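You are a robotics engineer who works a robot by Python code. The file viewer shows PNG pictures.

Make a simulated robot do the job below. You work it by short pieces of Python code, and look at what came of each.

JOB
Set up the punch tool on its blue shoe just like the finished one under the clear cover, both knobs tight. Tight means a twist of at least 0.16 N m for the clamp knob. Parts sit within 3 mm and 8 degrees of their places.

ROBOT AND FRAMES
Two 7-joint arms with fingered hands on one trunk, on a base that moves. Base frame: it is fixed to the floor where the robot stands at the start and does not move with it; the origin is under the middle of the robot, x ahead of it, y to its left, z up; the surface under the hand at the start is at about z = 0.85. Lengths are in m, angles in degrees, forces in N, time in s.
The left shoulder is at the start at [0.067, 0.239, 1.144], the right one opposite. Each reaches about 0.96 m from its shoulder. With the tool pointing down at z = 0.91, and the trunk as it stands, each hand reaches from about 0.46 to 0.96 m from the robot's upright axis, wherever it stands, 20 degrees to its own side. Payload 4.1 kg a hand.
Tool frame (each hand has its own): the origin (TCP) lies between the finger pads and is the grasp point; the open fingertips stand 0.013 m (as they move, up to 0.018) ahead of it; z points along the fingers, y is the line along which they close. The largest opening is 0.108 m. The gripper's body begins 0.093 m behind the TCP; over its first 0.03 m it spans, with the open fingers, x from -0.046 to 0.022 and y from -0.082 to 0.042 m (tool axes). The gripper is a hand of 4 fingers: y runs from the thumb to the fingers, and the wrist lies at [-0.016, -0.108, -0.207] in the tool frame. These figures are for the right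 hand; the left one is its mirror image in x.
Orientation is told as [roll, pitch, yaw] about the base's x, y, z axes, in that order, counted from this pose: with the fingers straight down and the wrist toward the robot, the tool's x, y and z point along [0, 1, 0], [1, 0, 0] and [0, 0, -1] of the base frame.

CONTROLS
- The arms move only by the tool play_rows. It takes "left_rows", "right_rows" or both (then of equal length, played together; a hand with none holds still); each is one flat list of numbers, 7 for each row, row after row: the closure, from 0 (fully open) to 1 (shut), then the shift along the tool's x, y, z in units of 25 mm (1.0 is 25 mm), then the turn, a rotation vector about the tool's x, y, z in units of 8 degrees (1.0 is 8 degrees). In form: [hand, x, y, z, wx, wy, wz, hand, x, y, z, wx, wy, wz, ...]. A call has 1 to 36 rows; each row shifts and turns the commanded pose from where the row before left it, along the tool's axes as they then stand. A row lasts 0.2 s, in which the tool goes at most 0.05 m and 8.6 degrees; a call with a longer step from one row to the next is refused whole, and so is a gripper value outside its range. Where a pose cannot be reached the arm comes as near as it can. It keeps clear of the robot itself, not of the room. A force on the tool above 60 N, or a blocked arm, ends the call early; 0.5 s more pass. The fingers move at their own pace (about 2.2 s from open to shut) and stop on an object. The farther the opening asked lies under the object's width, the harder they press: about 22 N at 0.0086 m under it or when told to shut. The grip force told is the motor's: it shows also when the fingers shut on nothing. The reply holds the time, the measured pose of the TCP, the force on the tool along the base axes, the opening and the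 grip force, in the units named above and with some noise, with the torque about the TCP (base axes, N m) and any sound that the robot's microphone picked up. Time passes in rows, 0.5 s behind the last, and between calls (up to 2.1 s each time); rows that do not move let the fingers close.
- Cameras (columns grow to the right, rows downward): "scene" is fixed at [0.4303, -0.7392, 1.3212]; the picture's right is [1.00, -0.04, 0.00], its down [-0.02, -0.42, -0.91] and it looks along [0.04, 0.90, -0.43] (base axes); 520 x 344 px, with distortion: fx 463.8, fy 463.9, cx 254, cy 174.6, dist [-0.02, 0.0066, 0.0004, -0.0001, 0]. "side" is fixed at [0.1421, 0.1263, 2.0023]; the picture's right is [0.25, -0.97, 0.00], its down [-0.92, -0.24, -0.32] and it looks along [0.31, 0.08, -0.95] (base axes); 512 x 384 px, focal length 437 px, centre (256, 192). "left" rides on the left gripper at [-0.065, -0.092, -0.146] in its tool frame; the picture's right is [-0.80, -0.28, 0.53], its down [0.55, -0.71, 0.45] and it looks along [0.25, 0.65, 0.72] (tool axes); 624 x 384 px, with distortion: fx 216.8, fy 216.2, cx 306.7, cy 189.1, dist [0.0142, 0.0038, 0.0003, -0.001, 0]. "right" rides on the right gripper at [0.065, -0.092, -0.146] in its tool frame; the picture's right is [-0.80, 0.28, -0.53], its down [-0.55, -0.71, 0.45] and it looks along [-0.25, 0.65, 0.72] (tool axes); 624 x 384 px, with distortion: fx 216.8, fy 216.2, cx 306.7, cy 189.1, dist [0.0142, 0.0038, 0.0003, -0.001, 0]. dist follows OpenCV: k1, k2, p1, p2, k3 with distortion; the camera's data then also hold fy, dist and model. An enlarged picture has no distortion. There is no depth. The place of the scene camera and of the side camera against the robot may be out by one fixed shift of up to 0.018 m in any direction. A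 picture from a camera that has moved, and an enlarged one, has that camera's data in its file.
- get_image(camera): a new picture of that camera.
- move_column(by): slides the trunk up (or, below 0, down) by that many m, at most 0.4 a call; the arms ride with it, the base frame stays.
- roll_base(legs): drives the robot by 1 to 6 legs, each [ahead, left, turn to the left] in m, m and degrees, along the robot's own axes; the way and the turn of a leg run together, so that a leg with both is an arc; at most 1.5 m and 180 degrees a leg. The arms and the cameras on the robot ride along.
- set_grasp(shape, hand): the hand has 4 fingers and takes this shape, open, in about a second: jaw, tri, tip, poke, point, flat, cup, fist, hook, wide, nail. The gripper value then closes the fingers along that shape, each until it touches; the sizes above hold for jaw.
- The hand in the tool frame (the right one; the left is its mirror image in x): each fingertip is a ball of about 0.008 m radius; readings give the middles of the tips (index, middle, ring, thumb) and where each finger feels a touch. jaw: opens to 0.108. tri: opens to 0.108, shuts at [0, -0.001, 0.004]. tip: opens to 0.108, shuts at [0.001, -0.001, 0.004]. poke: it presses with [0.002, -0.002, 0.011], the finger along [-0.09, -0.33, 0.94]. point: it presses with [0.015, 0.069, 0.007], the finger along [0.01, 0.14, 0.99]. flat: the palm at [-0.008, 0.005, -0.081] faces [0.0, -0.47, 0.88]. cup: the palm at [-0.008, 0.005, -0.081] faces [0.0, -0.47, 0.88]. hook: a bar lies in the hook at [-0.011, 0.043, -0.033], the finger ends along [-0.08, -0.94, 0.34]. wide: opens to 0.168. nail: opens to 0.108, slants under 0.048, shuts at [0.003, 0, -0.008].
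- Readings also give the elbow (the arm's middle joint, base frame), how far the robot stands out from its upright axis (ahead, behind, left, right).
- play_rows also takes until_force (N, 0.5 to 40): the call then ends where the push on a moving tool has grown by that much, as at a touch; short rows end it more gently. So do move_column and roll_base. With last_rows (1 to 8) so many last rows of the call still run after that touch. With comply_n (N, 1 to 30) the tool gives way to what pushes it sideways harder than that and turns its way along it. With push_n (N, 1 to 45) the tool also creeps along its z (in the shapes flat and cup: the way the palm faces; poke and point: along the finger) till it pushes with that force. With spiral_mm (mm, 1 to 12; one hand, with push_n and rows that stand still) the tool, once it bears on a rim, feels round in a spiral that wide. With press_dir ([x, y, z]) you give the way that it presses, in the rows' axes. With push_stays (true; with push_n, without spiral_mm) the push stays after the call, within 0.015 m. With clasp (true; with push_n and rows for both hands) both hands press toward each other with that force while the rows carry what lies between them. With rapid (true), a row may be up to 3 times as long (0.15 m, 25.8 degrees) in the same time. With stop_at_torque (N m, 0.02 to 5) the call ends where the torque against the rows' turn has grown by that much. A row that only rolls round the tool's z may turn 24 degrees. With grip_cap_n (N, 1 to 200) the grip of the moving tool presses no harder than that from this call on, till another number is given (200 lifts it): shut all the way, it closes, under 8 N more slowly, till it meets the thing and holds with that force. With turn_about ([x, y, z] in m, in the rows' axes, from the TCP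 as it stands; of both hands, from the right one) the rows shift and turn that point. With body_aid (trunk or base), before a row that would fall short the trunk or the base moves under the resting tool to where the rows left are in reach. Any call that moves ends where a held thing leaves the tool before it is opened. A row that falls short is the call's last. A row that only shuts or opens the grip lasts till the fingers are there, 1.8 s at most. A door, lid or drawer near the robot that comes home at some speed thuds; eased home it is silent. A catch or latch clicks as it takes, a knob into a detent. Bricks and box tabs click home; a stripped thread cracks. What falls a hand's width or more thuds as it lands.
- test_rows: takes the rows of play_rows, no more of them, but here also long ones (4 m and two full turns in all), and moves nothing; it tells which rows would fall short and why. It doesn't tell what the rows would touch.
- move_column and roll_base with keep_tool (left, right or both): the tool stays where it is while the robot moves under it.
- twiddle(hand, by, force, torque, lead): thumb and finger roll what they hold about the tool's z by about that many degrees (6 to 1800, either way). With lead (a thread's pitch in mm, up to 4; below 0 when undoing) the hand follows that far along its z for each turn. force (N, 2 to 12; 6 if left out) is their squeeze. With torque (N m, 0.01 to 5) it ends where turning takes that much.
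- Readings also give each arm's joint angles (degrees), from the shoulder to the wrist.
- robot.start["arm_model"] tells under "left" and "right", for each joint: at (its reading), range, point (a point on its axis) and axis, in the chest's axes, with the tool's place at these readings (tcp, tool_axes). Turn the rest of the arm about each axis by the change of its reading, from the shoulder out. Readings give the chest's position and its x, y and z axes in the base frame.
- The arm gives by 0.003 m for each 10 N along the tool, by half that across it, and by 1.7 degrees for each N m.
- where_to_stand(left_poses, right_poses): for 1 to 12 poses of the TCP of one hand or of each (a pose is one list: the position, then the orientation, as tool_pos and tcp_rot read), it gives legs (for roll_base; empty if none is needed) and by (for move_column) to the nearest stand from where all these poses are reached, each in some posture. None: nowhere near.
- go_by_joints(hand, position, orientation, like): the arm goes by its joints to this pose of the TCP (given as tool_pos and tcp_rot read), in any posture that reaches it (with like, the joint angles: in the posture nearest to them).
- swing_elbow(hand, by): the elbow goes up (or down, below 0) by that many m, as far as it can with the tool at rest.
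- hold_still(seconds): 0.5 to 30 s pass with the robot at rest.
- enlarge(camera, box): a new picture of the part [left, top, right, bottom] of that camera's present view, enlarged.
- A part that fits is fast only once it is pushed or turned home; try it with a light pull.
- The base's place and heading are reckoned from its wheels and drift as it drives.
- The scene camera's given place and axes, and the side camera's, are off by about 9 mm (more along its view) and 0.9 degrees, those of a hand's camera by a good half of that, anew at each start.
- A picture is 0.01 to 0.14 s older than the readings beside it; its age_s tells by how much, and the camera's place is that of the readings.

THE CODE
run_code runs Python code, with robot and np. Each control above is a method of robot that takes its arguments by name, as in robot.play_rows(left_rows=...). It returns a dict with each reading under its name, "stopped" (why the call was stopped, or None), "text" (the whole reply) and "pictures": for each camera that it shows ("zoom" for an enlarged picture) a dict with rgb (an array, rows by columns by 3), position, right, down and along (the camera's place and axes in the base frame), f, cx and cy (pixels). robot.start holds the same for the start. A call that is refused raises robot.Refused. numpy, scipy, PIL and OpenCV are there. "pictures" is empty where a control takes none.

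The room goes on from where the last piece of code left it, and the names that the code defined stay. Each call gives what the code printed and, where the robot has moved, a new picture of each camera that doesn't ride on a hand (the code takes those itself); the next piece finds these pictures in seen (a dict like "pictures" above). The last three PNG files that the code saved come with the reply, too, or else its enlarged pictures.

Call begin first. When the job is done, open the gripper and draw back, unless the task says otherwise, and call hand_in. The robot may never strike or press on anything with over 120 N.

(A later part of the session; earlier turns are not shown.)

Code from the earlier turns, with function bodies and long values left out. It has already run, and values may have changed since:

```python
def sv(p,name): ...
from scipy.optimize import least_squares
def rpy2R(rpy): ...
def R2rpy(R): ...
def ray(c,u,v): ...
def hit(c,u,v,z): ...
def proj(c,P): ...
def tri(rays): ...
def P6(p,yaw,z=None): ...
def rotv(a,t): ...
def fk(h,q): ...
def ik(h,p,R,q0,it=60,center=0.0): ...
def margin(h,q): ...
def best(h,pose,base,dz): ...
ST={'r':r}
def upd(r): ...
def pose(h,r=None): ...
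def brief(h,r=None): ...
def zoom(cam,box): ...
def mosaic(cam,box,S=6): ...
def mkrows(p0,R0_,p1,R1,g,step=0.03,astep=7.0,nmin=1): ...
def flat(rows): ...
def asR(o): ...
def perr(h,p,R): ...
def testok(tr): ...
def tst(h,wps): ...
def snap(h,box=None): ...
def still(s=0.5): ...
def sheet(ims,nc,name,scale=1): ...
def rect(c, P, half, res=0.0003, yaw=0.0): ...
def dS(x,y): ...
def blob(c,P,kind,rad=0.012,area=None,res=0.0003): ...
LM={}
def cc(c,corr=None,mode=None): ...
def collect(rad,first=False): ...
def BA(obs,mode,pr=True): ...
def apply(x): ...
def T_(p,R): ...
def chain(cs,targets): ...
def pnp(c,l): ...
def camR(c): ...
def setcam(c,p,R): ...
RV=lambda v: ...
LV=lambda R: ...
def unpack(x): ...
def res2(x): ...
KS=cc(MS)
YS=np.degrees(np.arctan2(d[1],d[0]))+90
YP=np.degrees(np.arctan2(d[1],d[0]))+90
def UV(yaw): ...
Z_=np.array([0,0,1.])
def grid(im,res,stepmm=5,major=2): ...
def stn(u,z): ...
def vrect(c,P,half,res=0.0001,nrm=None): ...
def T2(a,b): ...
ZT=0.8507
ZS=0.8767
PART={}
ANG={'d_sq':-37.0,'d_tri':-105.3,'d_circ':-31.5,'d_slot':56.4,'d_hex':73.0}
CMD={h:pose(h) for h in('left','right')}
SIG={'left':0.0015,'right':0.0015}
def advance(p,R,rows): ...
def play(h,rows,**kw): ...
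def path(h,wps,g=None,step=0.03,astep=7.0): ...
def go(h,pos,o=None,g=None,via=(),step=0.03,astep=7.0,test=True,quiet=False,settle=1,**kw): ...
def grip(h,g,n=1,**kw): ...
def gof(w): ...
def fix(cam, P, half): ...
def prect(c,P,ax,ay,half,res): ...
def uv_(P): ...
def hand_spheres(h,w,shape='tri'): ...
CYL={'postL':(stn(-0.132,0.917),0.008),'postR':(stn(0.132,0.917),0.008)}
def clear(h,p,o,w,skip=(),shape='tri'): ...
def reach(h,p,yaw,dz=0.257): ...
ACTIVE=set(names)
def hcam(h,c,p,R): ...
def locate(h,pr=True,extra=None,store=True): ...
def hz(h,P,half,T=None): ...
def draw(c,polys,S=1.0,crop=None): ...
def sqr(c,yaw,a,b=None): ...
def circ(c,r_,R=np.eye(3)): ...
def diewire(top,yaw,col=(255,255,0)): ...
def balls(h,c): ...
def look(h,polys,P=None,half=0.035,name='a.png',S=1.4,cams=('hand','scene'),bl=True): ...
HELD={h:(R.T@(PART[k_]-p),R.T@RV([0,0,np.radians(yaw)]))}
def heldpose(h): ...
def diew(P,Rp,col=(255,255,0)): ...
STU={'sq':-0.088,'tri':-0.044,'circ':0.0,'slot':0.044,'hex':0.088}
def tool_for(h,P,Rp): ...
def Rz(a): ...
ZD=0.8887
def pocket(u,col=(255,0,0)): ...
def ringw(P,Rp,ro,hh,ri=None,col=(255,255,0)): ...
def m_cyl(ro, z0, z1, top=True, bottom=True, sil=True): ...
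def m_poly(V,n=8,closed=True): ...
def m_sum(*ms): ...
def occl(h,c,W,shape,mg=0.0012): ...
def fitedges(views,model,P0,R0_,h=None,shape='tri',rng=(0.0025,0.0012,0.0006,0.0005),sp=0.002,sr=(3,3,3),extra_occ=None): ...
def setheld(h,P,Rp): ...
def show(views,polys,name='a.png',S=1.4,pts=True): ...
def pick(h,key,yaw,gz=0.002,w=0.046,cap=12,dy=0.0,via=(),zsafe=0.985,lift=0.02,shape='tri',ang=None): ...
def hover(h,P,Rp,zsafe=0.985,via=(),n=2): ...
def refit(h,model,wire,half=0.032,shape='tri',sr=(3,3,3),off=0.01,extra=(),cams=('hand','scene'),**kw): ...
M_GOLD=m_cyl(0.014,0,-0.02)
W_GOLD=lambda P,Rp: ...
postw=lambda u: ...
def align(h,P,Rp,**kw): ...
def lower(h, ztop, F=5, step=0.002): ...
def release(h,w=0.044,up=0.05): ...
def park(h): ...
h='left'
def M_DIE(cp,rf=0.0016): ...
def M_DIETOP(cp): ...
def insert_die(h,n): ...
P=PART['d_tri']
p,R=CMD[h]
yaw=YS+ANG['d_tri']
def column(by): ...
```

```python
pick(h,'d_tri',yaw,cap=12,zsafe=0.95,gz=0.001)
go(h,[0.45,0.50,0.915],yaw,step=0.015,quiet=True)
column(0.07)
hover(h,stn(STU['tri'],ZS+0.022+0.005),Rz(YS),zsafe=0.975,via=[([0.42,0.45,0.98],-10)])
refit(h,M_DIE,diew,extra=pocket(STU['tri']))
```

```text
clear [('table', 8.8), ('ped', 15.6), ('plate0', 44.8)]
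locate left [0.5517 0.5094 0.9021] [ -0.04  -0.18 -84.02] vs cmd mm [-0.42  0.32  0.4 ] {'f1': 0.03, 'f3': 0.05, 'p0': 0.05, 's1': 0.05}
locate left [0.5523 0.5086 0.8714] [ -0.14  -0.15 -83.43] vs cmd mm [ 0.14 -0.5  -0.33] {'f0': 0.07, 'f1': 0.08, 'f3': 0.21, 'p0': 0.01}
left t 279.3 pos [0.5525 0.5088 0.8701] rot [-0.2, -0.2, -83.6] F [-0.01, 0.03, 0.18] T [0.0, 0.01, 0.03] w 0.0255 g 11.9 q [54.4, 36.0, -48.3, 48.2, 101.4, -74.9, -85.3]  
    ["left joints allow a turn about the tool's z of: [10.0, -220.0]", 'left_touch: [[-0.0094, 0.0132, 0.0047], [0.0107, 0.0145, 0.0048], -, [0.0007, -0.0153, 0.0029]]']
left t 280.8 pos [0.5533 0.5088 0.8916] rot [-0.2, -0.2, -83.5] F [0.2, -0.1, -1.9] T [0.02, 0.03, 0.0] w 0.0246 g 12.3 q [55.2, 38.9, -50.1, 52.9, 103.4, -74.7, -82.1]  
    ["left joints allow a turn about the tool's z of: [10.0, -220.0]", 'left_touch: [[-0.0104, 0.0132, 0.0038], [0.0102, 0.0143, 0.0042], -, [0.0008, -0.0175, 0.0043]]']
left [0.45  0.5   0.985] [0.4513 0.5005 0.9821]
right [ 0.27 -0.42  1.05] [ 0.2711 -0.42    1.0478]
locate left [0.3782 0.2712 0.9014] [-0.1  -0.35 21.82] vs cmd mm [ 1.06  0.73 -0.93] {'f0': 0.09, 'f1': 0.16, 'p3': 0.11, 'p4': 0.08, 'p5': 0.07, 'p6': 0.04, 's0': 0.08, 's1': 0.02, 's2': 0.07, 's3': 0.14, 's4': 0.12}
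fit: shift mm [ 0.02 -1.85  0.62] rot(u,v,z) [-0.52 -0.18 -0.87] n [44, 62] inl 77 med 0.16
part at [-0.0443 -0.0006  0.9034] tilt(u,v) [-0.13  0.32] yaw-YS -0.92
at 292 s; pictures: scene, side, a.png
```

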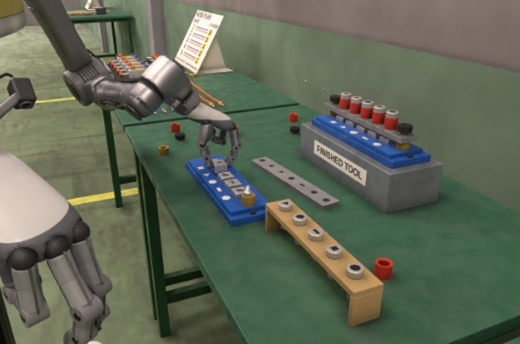

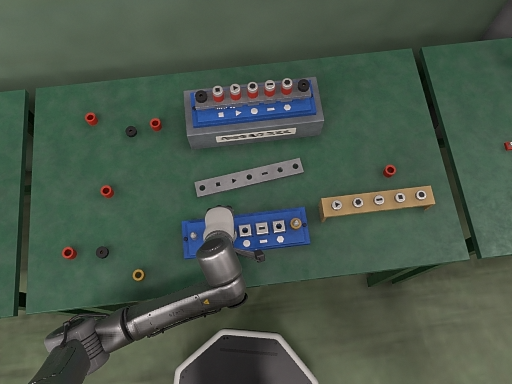

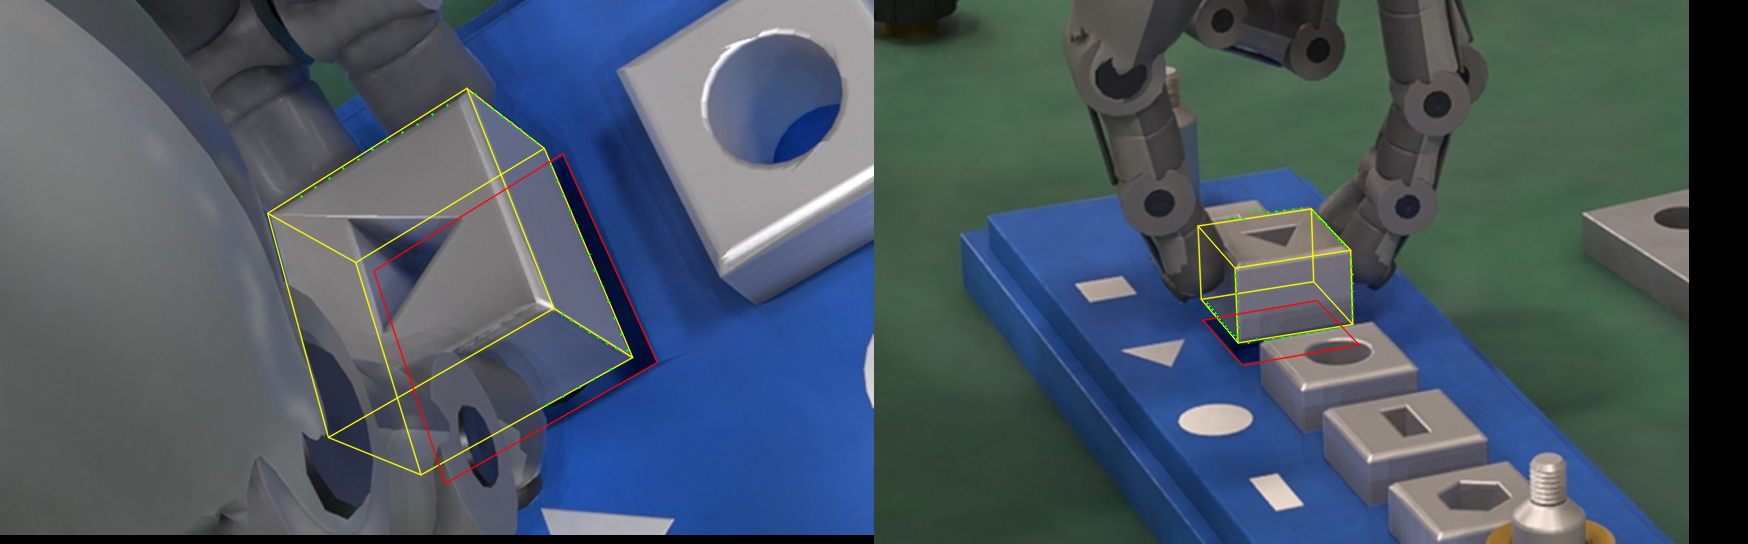

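```python
insert_die(h,'tri')
```

```text
locate left [0.3786 0.2714 0.8993] [ 0.   -0.86 22.61] vs cmd mm [-0.17  0.24 -0.01] {'f0': 0.09, 'f1': 0.12, 'p3': 0.1, 'p4': 0.18, 'p5': 0.11, 'p6': 0.01, 's0': 0.1, 's1': 0.02, 's2': 0.06, 's3': 0.19, 's4': 0.15}
fit: shift mm [0.03 0.01 0.11] rot(u,v,z) [-0.21  0.07 -0.13] n [44, 56] inl 61 med 0.16
part at [-0.0443 -0.0001  0.9013] tilt(u,v) [0.04 0.02] yaw-YS -0.26
left t 297.0 pos [0.3793 0.2707 0.8877] rot [0.0, -0.8, 22.6] F [-0.3, -0.8, 1.2] T [-0.04, 0.08, 0.06] w 0.0243 g 12.4 q [14.8, 18.8, -59.3, 106.1, -14.9, -87.9, 77.2]  
    ["left joints allow a turn about the tool's z of: [110.0, -60.0]", 'left_touch: [[-0.0083, 0.0127, 0.0051], [0.0093, 0.0137, 0.004], -, [0.0002, -0.0175, 0.0043]]']
part top z 0.8899 asked 0.8899
locate left [0.3788 0.2713 0.8895] [-0.03 -0.7  22.65] vs cmd mm [0.03 0.07 1.67] {'p3': 0.04, 'p4': 0.03, 'p5': 0.04, 'p6': 0.04, 's0': 0.07, 's1': 0.89, 's2': 0.02, 's3': 0.14, 's4': 0.11}
fit: shift mm [-0.06  0.04 -0.33] rot(u,v,z) [-0.16  0.17 -0.04] n [19, 30] inl 32 med 0.06
part at [-0.0441  0.0001  0.8912] tilt(u,v) [0.17 0.33] yaw-YS -0.26
left t 299.4 pos [0.379  0.2708 0.8876] rot [0.0, -0.7, 22.6] F [0.36, 0.14, 3.51] T [-0.06, 0.06, 0.04] w 0.0439 g 0.0 q [14.8, 18.8, -59.2, 106.1, -14.7, -87.8, 77.1]  
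    ["left joints allow a turn about the tool's z of: [110.0, -60.0]", 'left_touch: [-, -, -, [-0.001, -0.0347, 0.0133]]']
locate left [0.3783 0.2714 0.9372] [-0.01 -0.8  22.64] vs cmd mm [-0.53  0.11 -2.35] {'p3': 0.06, 'p4': 0.05, 'p5': 0.01, 'p6': 0.02, 's0': 0.07, 's1': 0.09, 's2': 0.06, 's3': 0.11, 's4': 0.05}
at 302 s; pictures: scene, side, a.png, b.png
```

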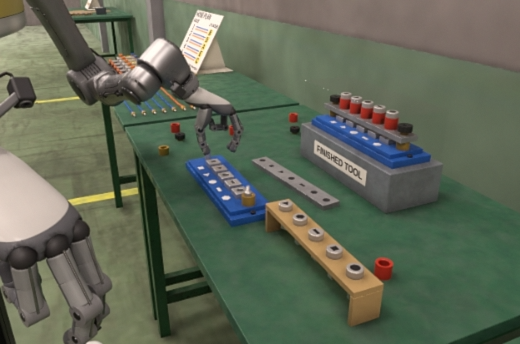

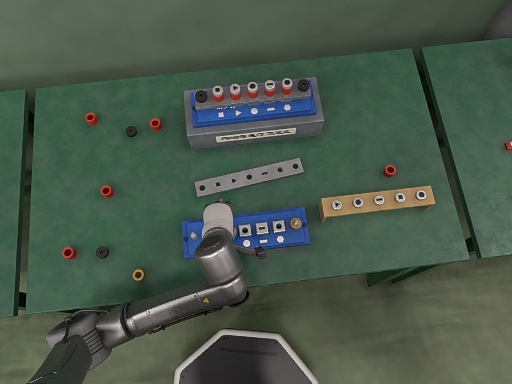

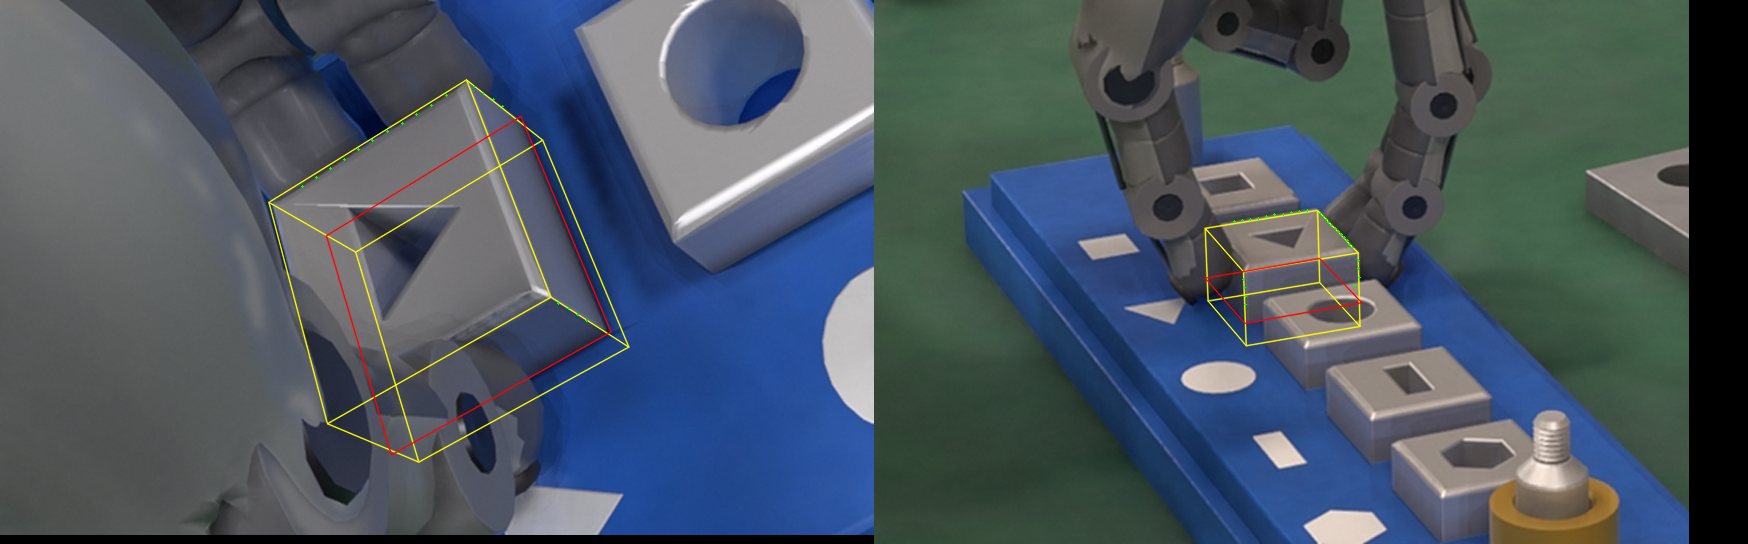

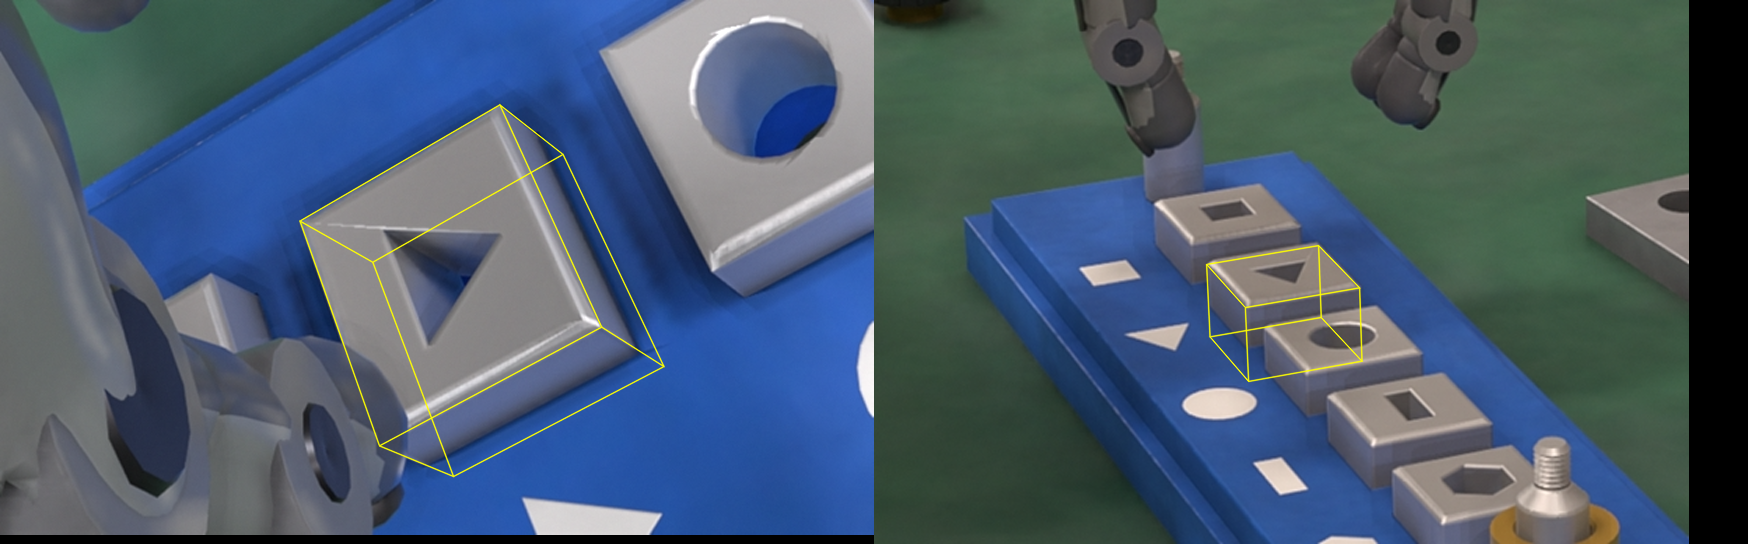

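```python
pick(h,'goldL',20,cap=12,zsafe=0.955,gz=0.002,dy=0.0005)
hover(h,stn(-0.132,0.917+0.004+0.02),Rz(YS),zsafe=0.955)
refit(h,M_GOLD,W_GOLD,sr=(3,3,0.01),extra=postw(-0.132))
```

```text
clear [('table', 5.8), ('knobA', 63.0), ('shoe', 98.6)]
locate left [0.214  0.4625 0.8999] [ 0.21  0.01 20.43] vs cmd mm [-1.33 -1.39  1.17] {'p0': 0.04, 'p1': 0.09, 's0': 0.06, 's1': 0.05}
locate left [0.2157 0.4646 0.8682] [-0.07  0.24 19.96] vs cmd mm [ 0.36  0.73 -0.51] {'p0': 0.02, 's0': 0.02}
left t 310.4 pos [0.2162 0.4632 0.869 ] rot [-0.2, -0.3, 19.9] F [-0.03, 0.05, 0.15] T [0.0, 0.01, 0.01] w 0.0214 g 8.3 q [-13.0, 47.2, -47.1, 123.4, -16.7, -64.3, 75.1]  
    ["left joints allow a turn about the tool's z of: [340.0, -100.0]", 'left_touch: [[-0.0069, 0.0106, 0.0043], [0.006, 0.0116, 0.0037], -, [0.0002, -0.0148, 0.003]]']
left t 311.9 pos [0.2161 0.4639 0.8878] rot [-0.2, -0.3, 19.9] F [-0.2, 0.2, -1.1] T [0.01, 0.0, -0.02] w 0.0199 g 12.1 q [-12.4, 48.8, -47.1, 127.2, -15.2, -67.2, 74.9]  
    ["left joints allow a turn about the tool's z of: [340.0, -90.0]", 'left_touch: [[-0.0068, 0.0113, 0.0046], [0.0061, 0.0117, 0.0034], -, [0.0, -0.015, 0.0031]]']
locate left [0.3436 0.3513 0.9399] [ 0.06 -0.08 21.49] vs cmd mm [-0.36 -0.6   0.94] {'f0': 0.06, 'f1': 0.19, 'p0': 0.11, 'p1': 0.08, 'p2': 0.05, 'p3': 0.06, 'p4': 0.11, 'p5': 0.05, 'p6': 0.04, 's0': 0.05, 's1': 0.1, 's2': 0.06, 's3': 0.1}
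fit: shift mm [ 0.58 -1.8   0.58] rot(u,v,z) [-1.77 -0.72  0.  ] n [53, 62] inl 82 med 0.02
part at [-0.131  -0.0024  0.9425] tilt(u,v) [-0.66  1.69] yaw-YS -0.02
at 316 s; pictures: scene, side, a.png
```

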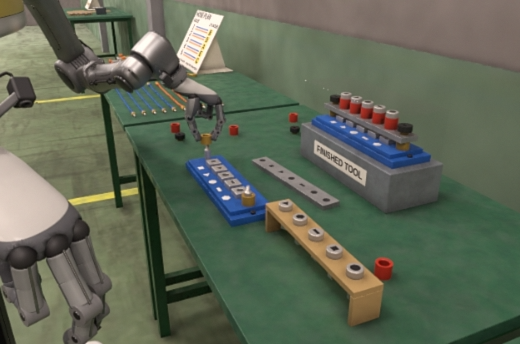

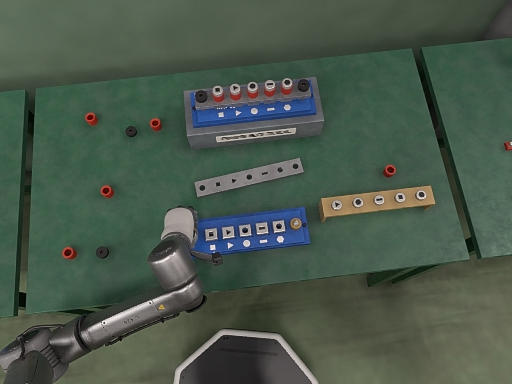

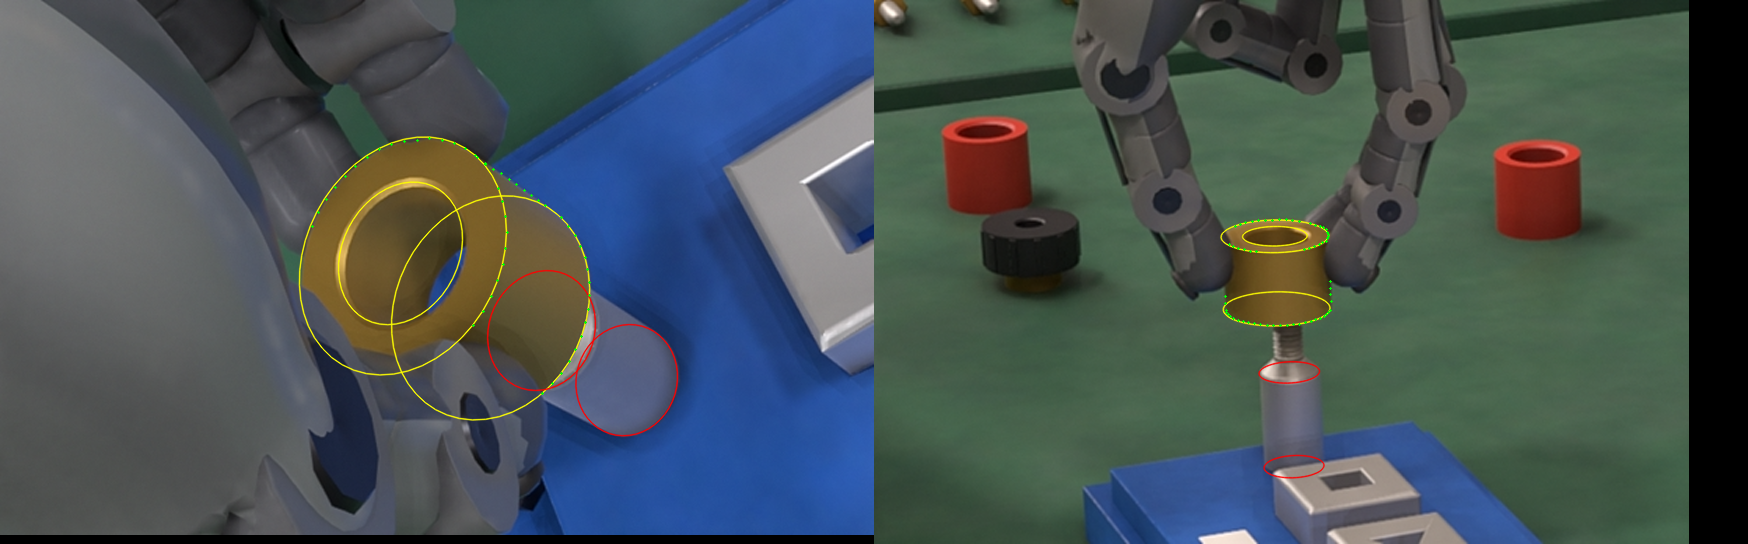

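```python
align(h,stn(-0.132,0.939),Rz(YS));locate(h)
refit(h,M_GOLD,W_GOLD,sr=(3,3,0.01),extra=postw(-0.132))
align(h,stn(-0.132,0.932),Rz(YS))
r=lower(h,ZS+0.02-0.001,F=5);locate(h)
P,Rp=refit(h,M_GOLD,W_GOLD,sr=(3,3,0.01),extra=postw(-0.132))
if P[2]<0.8985:
    release(h,0.042);CYL['G_L']=(stn(-0.132,0.8967),0.014)
    park(h)
    c=fix('side',stn(0,0.89),0.12);sheet([rect(c,stn(0,ZD),(0.17,0.06),0.00025,YS)[0]],1,'b.png')
```

```text
locate left [0.3456 0.3525 0.9363] [ 0.67 -1.56 21.51] vs cmd mm [ 0.07 -0.61 -0.18] {'f0': 0.05, 'f1': 0.26, 'p0': 0.11, 'p1': 0.1, 'p2': 0.11, 'p3': 0.08, 'p4': 0.04, 'p5': 0.03, 'p6': 0.1, 's0': 0.03, 's1': 0.1, 's2': 0.04, 's3': 0.08}
fit: shift mm [-0.33 -0.33 -0.32] rot(u,v,z) [ 0.67 -0.45  0.  ] n [54, 65] inl 94 med 0.01
part at [-0.1317 -0.0005  0.9385] tilt(u,v) [-0.49 -0.46] yaw-YS 0.03
left t 323.1 pos [0.3459 0.3537 0.8954] rot [0.9, -1.3, 21.4] F [-0.9, -2.3, 0.7] T [-0.05, -0.02, -0.01] w 0.0205 g 12.1 q [8.9, 29.5, -55.3, 114.6, -13.3, -83.5, 73.9]  
    ["left joints allow a turn about the tool's z of: [100.0, -70.0]", 'left_touch: [[-0.0073, 0.0113, 0.0043], [0.0059, 0.0112, 0.0037], -, [-0.0006, -0.015, 0.0028]]']
part top z 0.8957 asked 0.8957
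locate left [0.3461 0.3535 0.8948] [ 1.   -1.27 21.46] vs cmd mm [0.25 0.54 1.29] {'p0': 0.07, 'p1': 0.07, 'p2': 0.07, 'p3': 0.01, 'p4': 0.07, 'p5': 0.03, 's0': 0.04, 's1': 0.07, 's2': 0.07, 's3': 0.02}
fit: shift mm [ 0.46 -0.46  0.44] rot(u,v,z) [-0.31 -0.21 -0.  ] n [52, 59] inl 66 med 0.08
part at [-0.132  -0.      0.8974] tilt(u,v) [-0.38  0.14] yaw-YS -0.01
left t 325.2 pos [0.3468 0.3537 0.8933] rot [1.1, -1.4, 21.5] F [-0.57, -0.84, 0.29] T [-0.02, -0.02, -0.02] w 0.0434 g 0.0 q [9.0, 29.5, -55.3, 114.3, -13.4, -83.4, 73.9]  
    ["left joints allow a turn about the tool's z of: [100.0, -70.0]"]
at 332 s; pictures: scene, side, a.png, b.png
```

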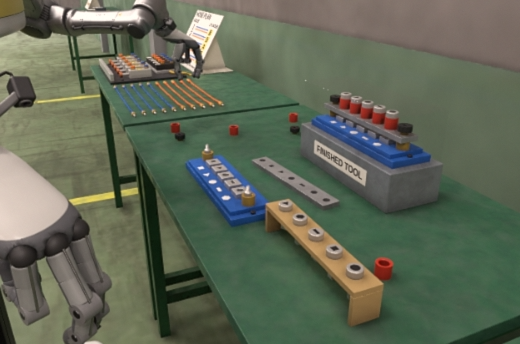

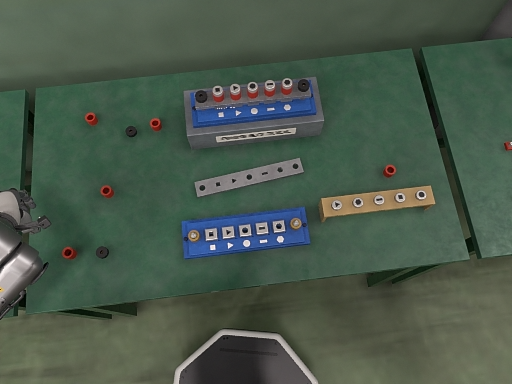

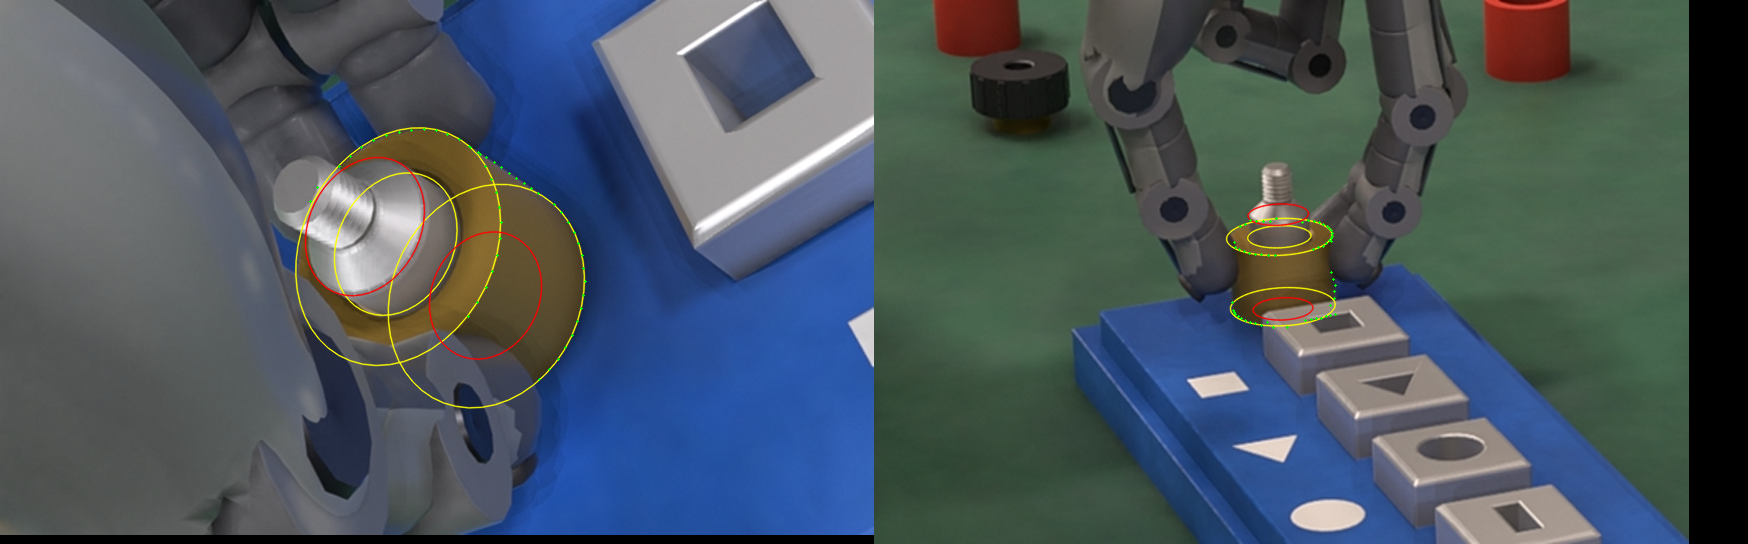

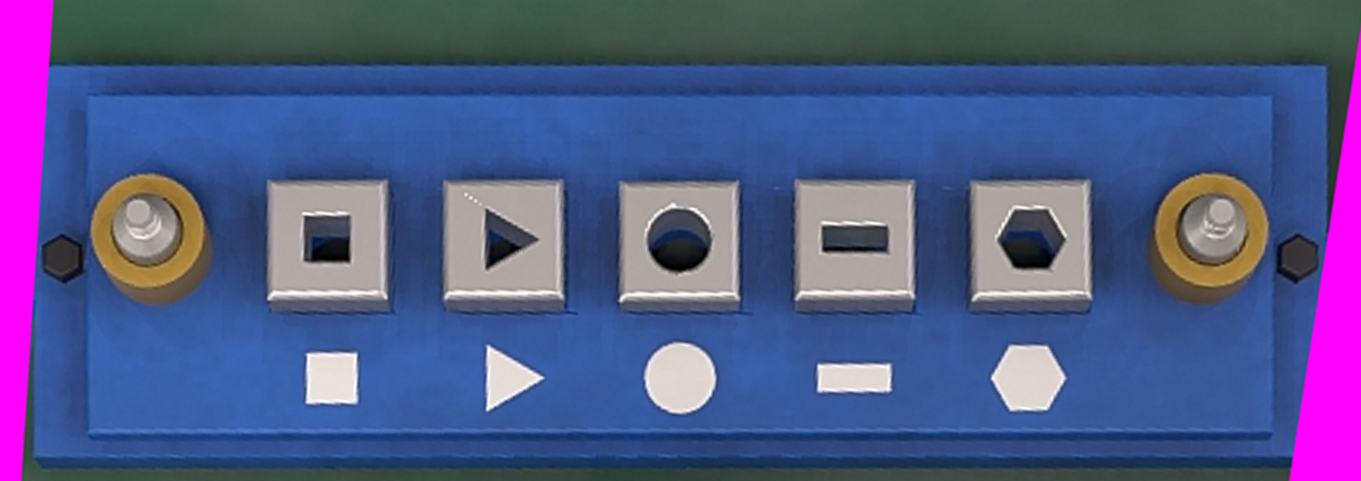

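```python
PL=(LM['p0']['P']+LM['p6']['P'])/2;PL[2]=ZT+0.012
print(PL,clear(h,PL+Z_*0.002,YP,0.058))
go(h,PL+Z_*0.03,YP,g=gof(0.060),via=[([0.42,0.45,1.0],30),([PL[0],PL[1],0.97],YP)],quiet=True);locate(h)
go(h,PL+Z_*0.006,YP,step=0.008,quiet=True);locate(h)
go(h,PL+Z_*0.005,YP,quiet=True,test=False)
p,R=CMD[h]
r=go(h,p-Z_*0.006,step=0.0005,until_force=2,test=False);CMD[h]=(np.r_[p[:2],CMD[h][0][2]],R);SIG[h]=0.001
locate(h)
def platew(P,Rp,col=(255,255,0)):
    a=P+sqr(np.zeros(3),0,0.3,0.043)@Rp.T;b=a-Rp[:,2]*0.012
    return [(a,col),(b,col)]+[(circ(P+Rp@np.array([0,s*0.132,0]),0.0084,Rp),col) for s in(-1,1)]
look(h,platew(PL,Rz(YP)),half=0.04)
```

```text
[0.5464 0.2597 0.8627] [('plate0', -8.5), ('table', 1.8), ('ped', 37.0)]
locate left [0.5477 0.2614 0.8911] [-0.03 -0.14 28.58] vs cmd mm [ 1.37  1.73 -1.58] {'f0': 0.12, 'f1': 0.03, 'f2': 0.06, 'f3': 0.02, 'p0': 0.14, 'p3': 0.14, 'p4': 0.12, 'p5': 0.11, 'p6': 0.06}
locate left [0.5467 0.2584 0.8685] [-0.02 -0.13 28.56] vs cmd mm [ 0.37 -1.33 -0.19] {'f0': 0.11, 'f1': 0.13, 'p0': 0.19, 'p3': 0.18, 'p4': 0.2, 'p5': 0.12, 'p6': 0.06}
left t 342.9 pos [0.5466 0.2592 0.8627] rot [0.2, 0.1, 28.1] F [-0.1, -0.2, -0.4] T [0.01, -0.01, 0.01] w 0.0583 g 0.1 q [35.1, 8.8, -57.1, 71.0, -2.7, -75.5, 82.6] STOP: stopped in row 13 (left hand): the force on the tool changed by as much as was asked; the commanded pose now lies on the row's line, as far along as the tool got
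    ["left joints allow a turn about the tool's z of: [80.0, -60.0]", "stopped in row 13 (left hand): the force on the tool changed by as much as was asked; the commanded pose now lies on the row's line, as far along as the tool got", 'left_touch: [[-0.0139, 0.0387, 0.0134], -, -, -]']
locate left [0.5466 0.2599 0.8637] [ 0.23  0.13 28.22] vs cmd mm [0.22 0.21 1.04] {'f0': 0.04, 'f1': 0.26, 'p0': 0.2, 'p3': 0.15, 'p4': 0.08, 'p5': 0.12, 'p6': 0.09}
at 343 s; pictures: scene, side, a.png
```

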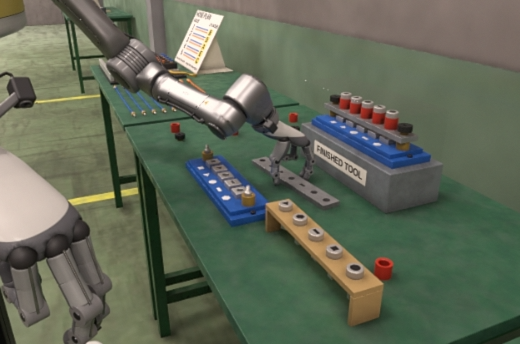

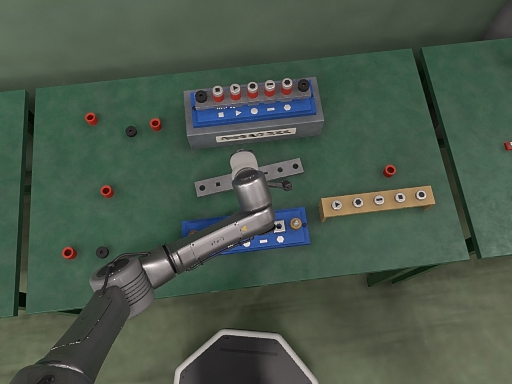

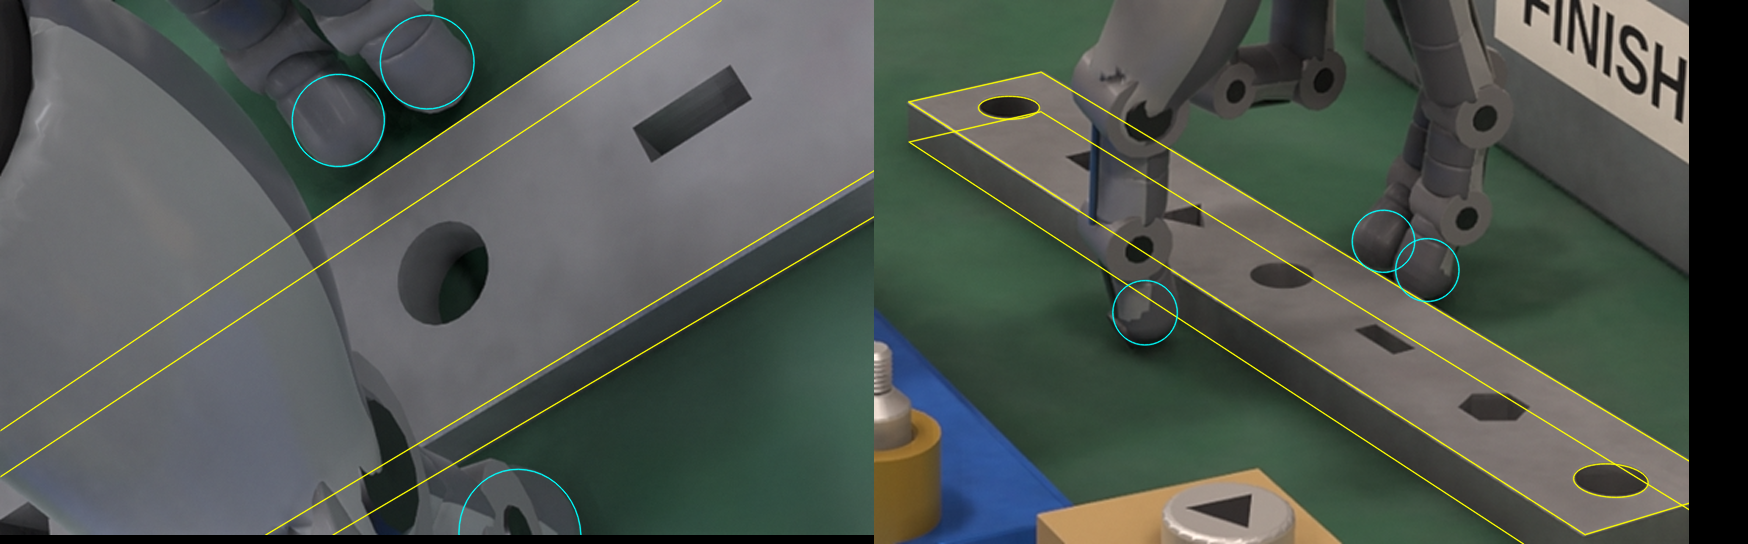

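```python
for n in list(ACTIVE):
    if n[0]=='p': ACTIVE.discard(n)
grip(h,1.0,3,grip_cap_n=20);brief(h)
still(1.0);brief(h)
setheld(h,PL,Rz(YP))
go(h,CMD[h][0]+Z_*0.008,step=0.001,test=False);still(1.0);brief(h)
look(h,platew(*heldpose(h)),half=0.06)
```

```text
left t 345.7 pos [0.5464 0.2594 0.8639] rot [0.2, 0.1, 28.3] F [0.53, 0.6, 0.49] T [0.03, -0.02, 0.0] w 0.0379 g 20.2 q [35.0, 8.8, -57.1, 71.1, -2.8, -75.7, 82.7]  
    ["left joints allow a turn about the tool's z of: [80.0, -60.0]", 'left_touch: [[-0.0101, 0.0222, 0.0048], [0.009, 0.0235, 0.0044], -, [0.0024, -0.0216, 0.0034]]']
left t 346.7 pos [0.5464 0.2594 0.8639] rot [0.2, 0.1, 28.3] F [0.97, 1.39, 0.53] T [0.01, -0.04, 0.01] w 0.0379 g 20.0 q [35.0, 8.8, -57.1, 71.1, -2.8, -75.7, 82.7]  
    ['left_touch: [[-0.0095, 0.0224, 0.0052], [0.0088, 0.023, 0.0045], -, [0.0024, -0.0212, 0.0029]]']
left t 349.2 pos [0.5455 0.2604 0.8678] rot [0.2, 0.2, 28.2] F [0.8, 0.3, -10.9] T [0.01, 0.01, 0.01] w 0.0363 g 20.1 q [34.9, 9.1, -56.8, 72.2, -2.7, -76.5, 82.2]  
    ["left joints allow a turn about the tool's z of: [90.0, -60.0]", 'left_touch: [[-0.0099, 0.0216, 0.0043], [0.0085, 0.0224, 0.0048], -, [0.0022, -0.0213, 0.0028]]']
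left t 350.2 pos [0.5454 0.2602 0.8678] rot [0.2, 0.2, 28.2] F [0.2, 0.08, -11.18] T [0.0, 0.01, 0.01] w 0.0363 g 19.7 q [34.9, 9.0, -56.8, 72.1, -2.7, -76.5, 82.2]  
    ['left_touch: [[-0.01, 0.022, 0.0036], [0.0081, 0.0224, 0.0045], -, [0.0018, -0.0217, 0.0039]]']
at 350 s; pictures: scene, side, a.png
```

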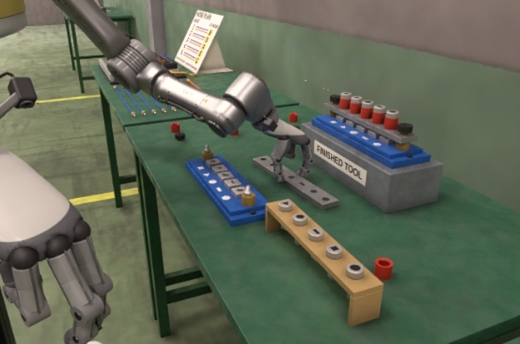

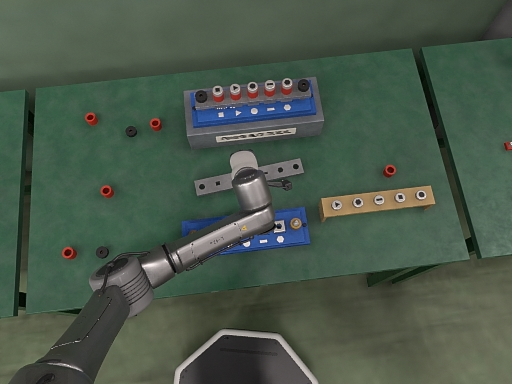

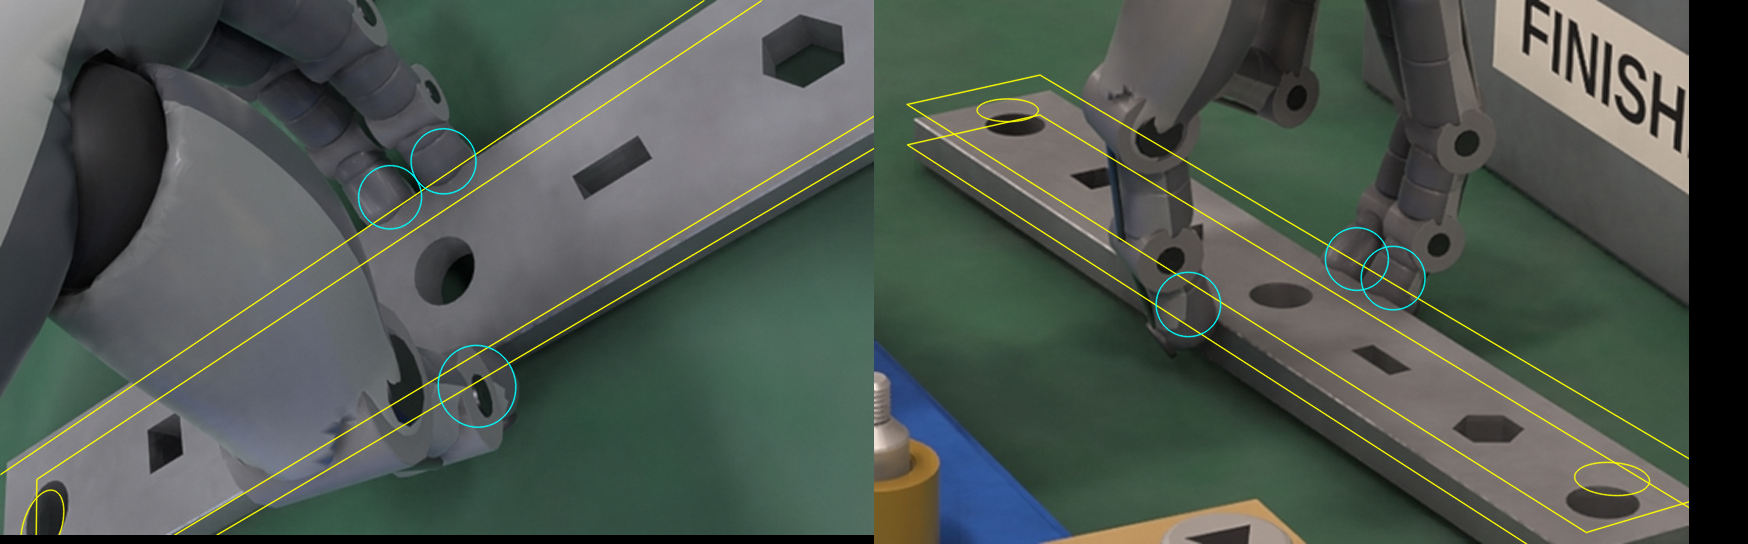

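```python
PHOLE=[np.array([0,(3-i)*0.044,0]) for i in range(7)]
def fitplate(h,pr=True,rad=0.009,name='a.png'):
    P,Rp=heldpose(h)
    vs=[ST['img'],fix('scene',P,0.07),fix('side',P,0.125)]
    for it in range(2):
        ob=[]
        for c in vs:
            for i in range(7):
                W=P+Rp@PHOLE[i];uv=proj(c,W)[0];H_,W_=c['rgb'].shape[:2]
                if not(5<uv[0]<W_-5 and 5<uv[1]<H_-5): continue
                if occl(h,c,circ(W,0.009)[::6],'tri').any(): continue
                b=blob(c,W,'d',rad if it==0 else 0.003,LM['p%d'%i]['area'])
                if b and abs(b[2]/LM['p%d'%i]['area']-1)<0.15: ob.append((c,i,proj(c,b[1])[0]))
        def f(x):
            PP=P+x[:3];RR=RV(x[3:])@Rp;out=[x[:3]/0.003,np.degrees(x[3:])/2]
            for c,i,uv in ob:
                W=PP+RR@PHOLE[i];out.append((proj(c,W)[0]-uv)/c['f']*((W-c['position'])@c['along'])/0.0002)
            return np.concatenate(out)
        s=least_squares(f,np.zeros(6),loss='soft_l1',x_scale=0.001);P=P+s.x[:3];Rp=RV(s.x[3:])@Rp
    setheld(h,P,Rp);ST['fitpts']=None
    if pr:
        print('plate',uv_(P),'ends',uv_(P+Rp@PHOLE[0]),uv_(P+Rp@PHOLE[6]),'in hand',HELD[h][0]*1000,[(c['cam'][:2]+str(i),round(float(e),2)) for (c,i,_),e in zip(ob,np.linalg.norm(s.fun[6:].reshape(-1,2),axis=1)*0.2)])
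        show(vs,platew(P,Rp),name,S=1.2)
    return P,Rp
SIG[h]=0.003;locate(h);fitplate(h)
still(5);locate(h);fitplate(h);brief(h)
```

```text
locate left [0.546  0.2598 0.8674] [ 0.21  0.16 28.21] vs cmd mm [-0.63 -0.1  -4.36] {'f0': 0.04, 'f1': 0.04}
plate [0.0281 0.154  0.8657] ends [-0.1032  0.1403  0.8661] [0.1594 0.1678 0.8653] in hand [-0.4665  0.2546  1.6587] [('le4', 0.34), ('le5', 0.57), ('le6', 0.6), ('sc0', 0.03), ('sc3', 0.08), ('sc4', 0.09), ('sc5', 0.08), ('sc6', 0.08), ('si0', 0.12), ('si1', 0.12), ('si5', 0.22), ('si6', 0.27)]
locate left [0.546  0.2598 0.8673] [ 0.22  0.16 28.21] vs cmd mm [-0.01 -0.01 -0.06] {'f0': 0.05, 'f1': 0.05}
plate [0.0279 0.1538 0.8656] ends [-0.1032  0.1391  0.8677] [0.1591 0.1685 0.8635] in hand [-0.2622  0.0858  1.7213] [('le4', 0.26), ('le5', 0.39), ('le6', 0.55), ('sc0', 0.05), ('sc3', 0.03), ('sc4', 0.04), ('sc5', 0.03), ('sc6', 0.01), ('si0', 0.11), ('si1', 0.15), ('si5', 0.31), ('si6', 0.35)]
left t 356.2 pos [0.5454 0.2603 0.8677] rot [0.2, 0.2, 28.2] F [-0.25, 0.26, -11.34] T [0.02, -0.02, 0.03] w 0.0365 g 19.8 q [34.9, 9.0, -56.8, 72.1, -2.7, -76.4, 82.3]  
    ['left_touch: [[-0.0099, 0.0226, 0.0046], [0.0092, 0.0225, 0.0041], -, [0.0022, -0.0224, 0.0027]]']
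at 356 s; pictures: scene, side, a.png
```

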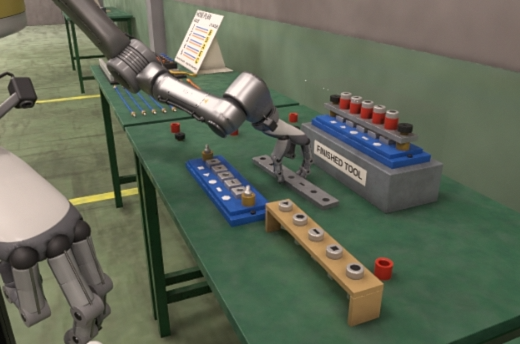

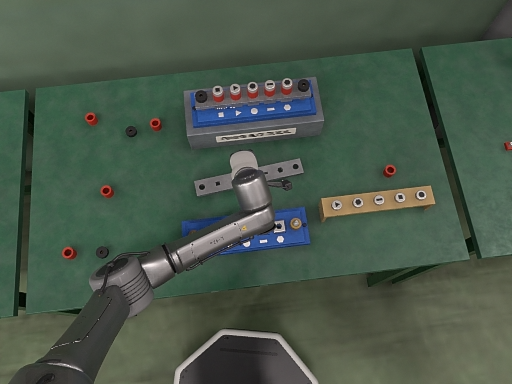

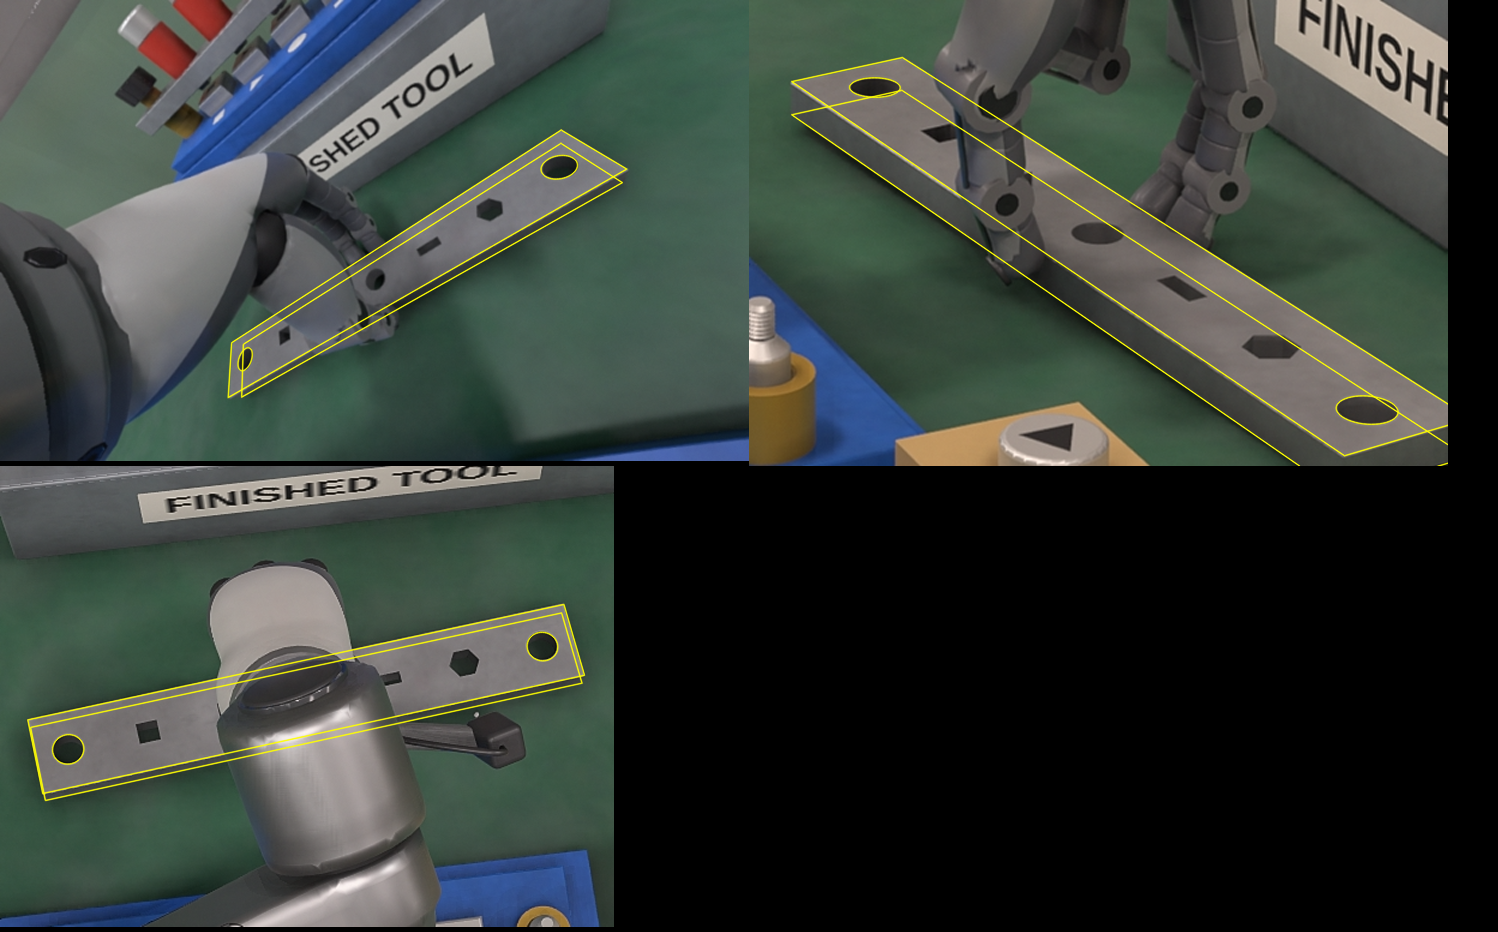

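```python
go(h,CMD[h][0]+Z_*0.008,step=0.002,test=False)
for i in range(3):
    locate(h,pr=False);print(ST['r']['clock']);fitplate(h);still(2.5)
brief(h);print(ST['r']['left_fingertips'])
```

```text
left t 357.9 pos [0.5461 0.2593 0.875 ] rot [0.2, 0.2, 28.2] F [0.1, -0.7, -10.9] T [-0.03, 0.01, 0.03] w 0.0365 g 20.1 q [35.0, 9.2, -56.3, 73.6, -2.6, -77.7, 81.7]  
    ["left joints allow a turn about the tool's z of: [130.0, -70.0]", 'left_touch: [[-0.0098, 0.0214, 0.0046], [0.0089, 0.0219, 0.0038], -, [0.0016, -0.0217, 0.0033]]']
358.4
plate [0.0282 0.1534 0.8736] ends [-0.1029  0.1386  0.8757] [0.1594 0.1682 0.8716] in hand [-0.4249 -0.4372  1.7075] [('le4', 0.12), ('le5', 0.1), ('le6', 0.16), ('sc0', 0.03), ('sc3', 0.04), ('sc4', 0.08), ('sc5', 0.04), ('sc6', 0.08), ('si0', 0.04), ('si1', 0.07), ('si5', 0.1), ('si6', 0.09)]
361.4
plate [0.028  0.1539 0.8737] ends [-0.1032  0.1392  0.8758] [0.1592 0.1685 0.8716] in hand [-0.354  -0.0591  1.7601] [('le4', 0.15), ('le5', 0.33), ('le6', 0.41), ('sc0', 0.07), ('sc3', 0.03), ('sc4', 0.07), ('sc5', 0.02), ('sc6', 0.02), ('si0', 0.08), ('si1', 0.13), ('si5', 0.3), ('si6', 0.33)]
364.5
plate [0.028  0.1539 0.8738] ends [-0.1032  0.1392  0.8759] [0.1591 0.1685 0.8717] in hand [-0.3802 -0.2423  1.7397] [('le4', 0.07), ('le5', 0.28), ('le6', 0.33), ('sc0', 0.08), ('sc3', 0.04), ('sc4', 0.06), ('sc5', 0.05), ('sc6', 0.01), ('si0', 0.06), ('si1', 0.1), ('si5', 0.21), ('si6', 0.22)]
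left t 367.0 pos [0.5466 0.2598 0.8751] rot [0.2, 0.2, 28.2] F [0.04, -0.01, -10.96] T [0.0, 0.01, 0.0] w 0.0363 g 19.7 q [35.0, 9.3, -56.3, 73.5, -2.6, -77.7, 81.7]  
    ['left_touch: [[-0.0099, 0.022, 0.0041], [0.0093, 0.0223, 0.0038], -, [0.0027, -0.0218, 0.0031]]']
[[-0.0099, 0.0272, 0.0038], [0.01, 0.0268, 0.004], [0.0267, -0.005, -0.0711], [0.002, -0.0273, 0.0035]]
at 367 s; pictures: scene, side, a.png
```

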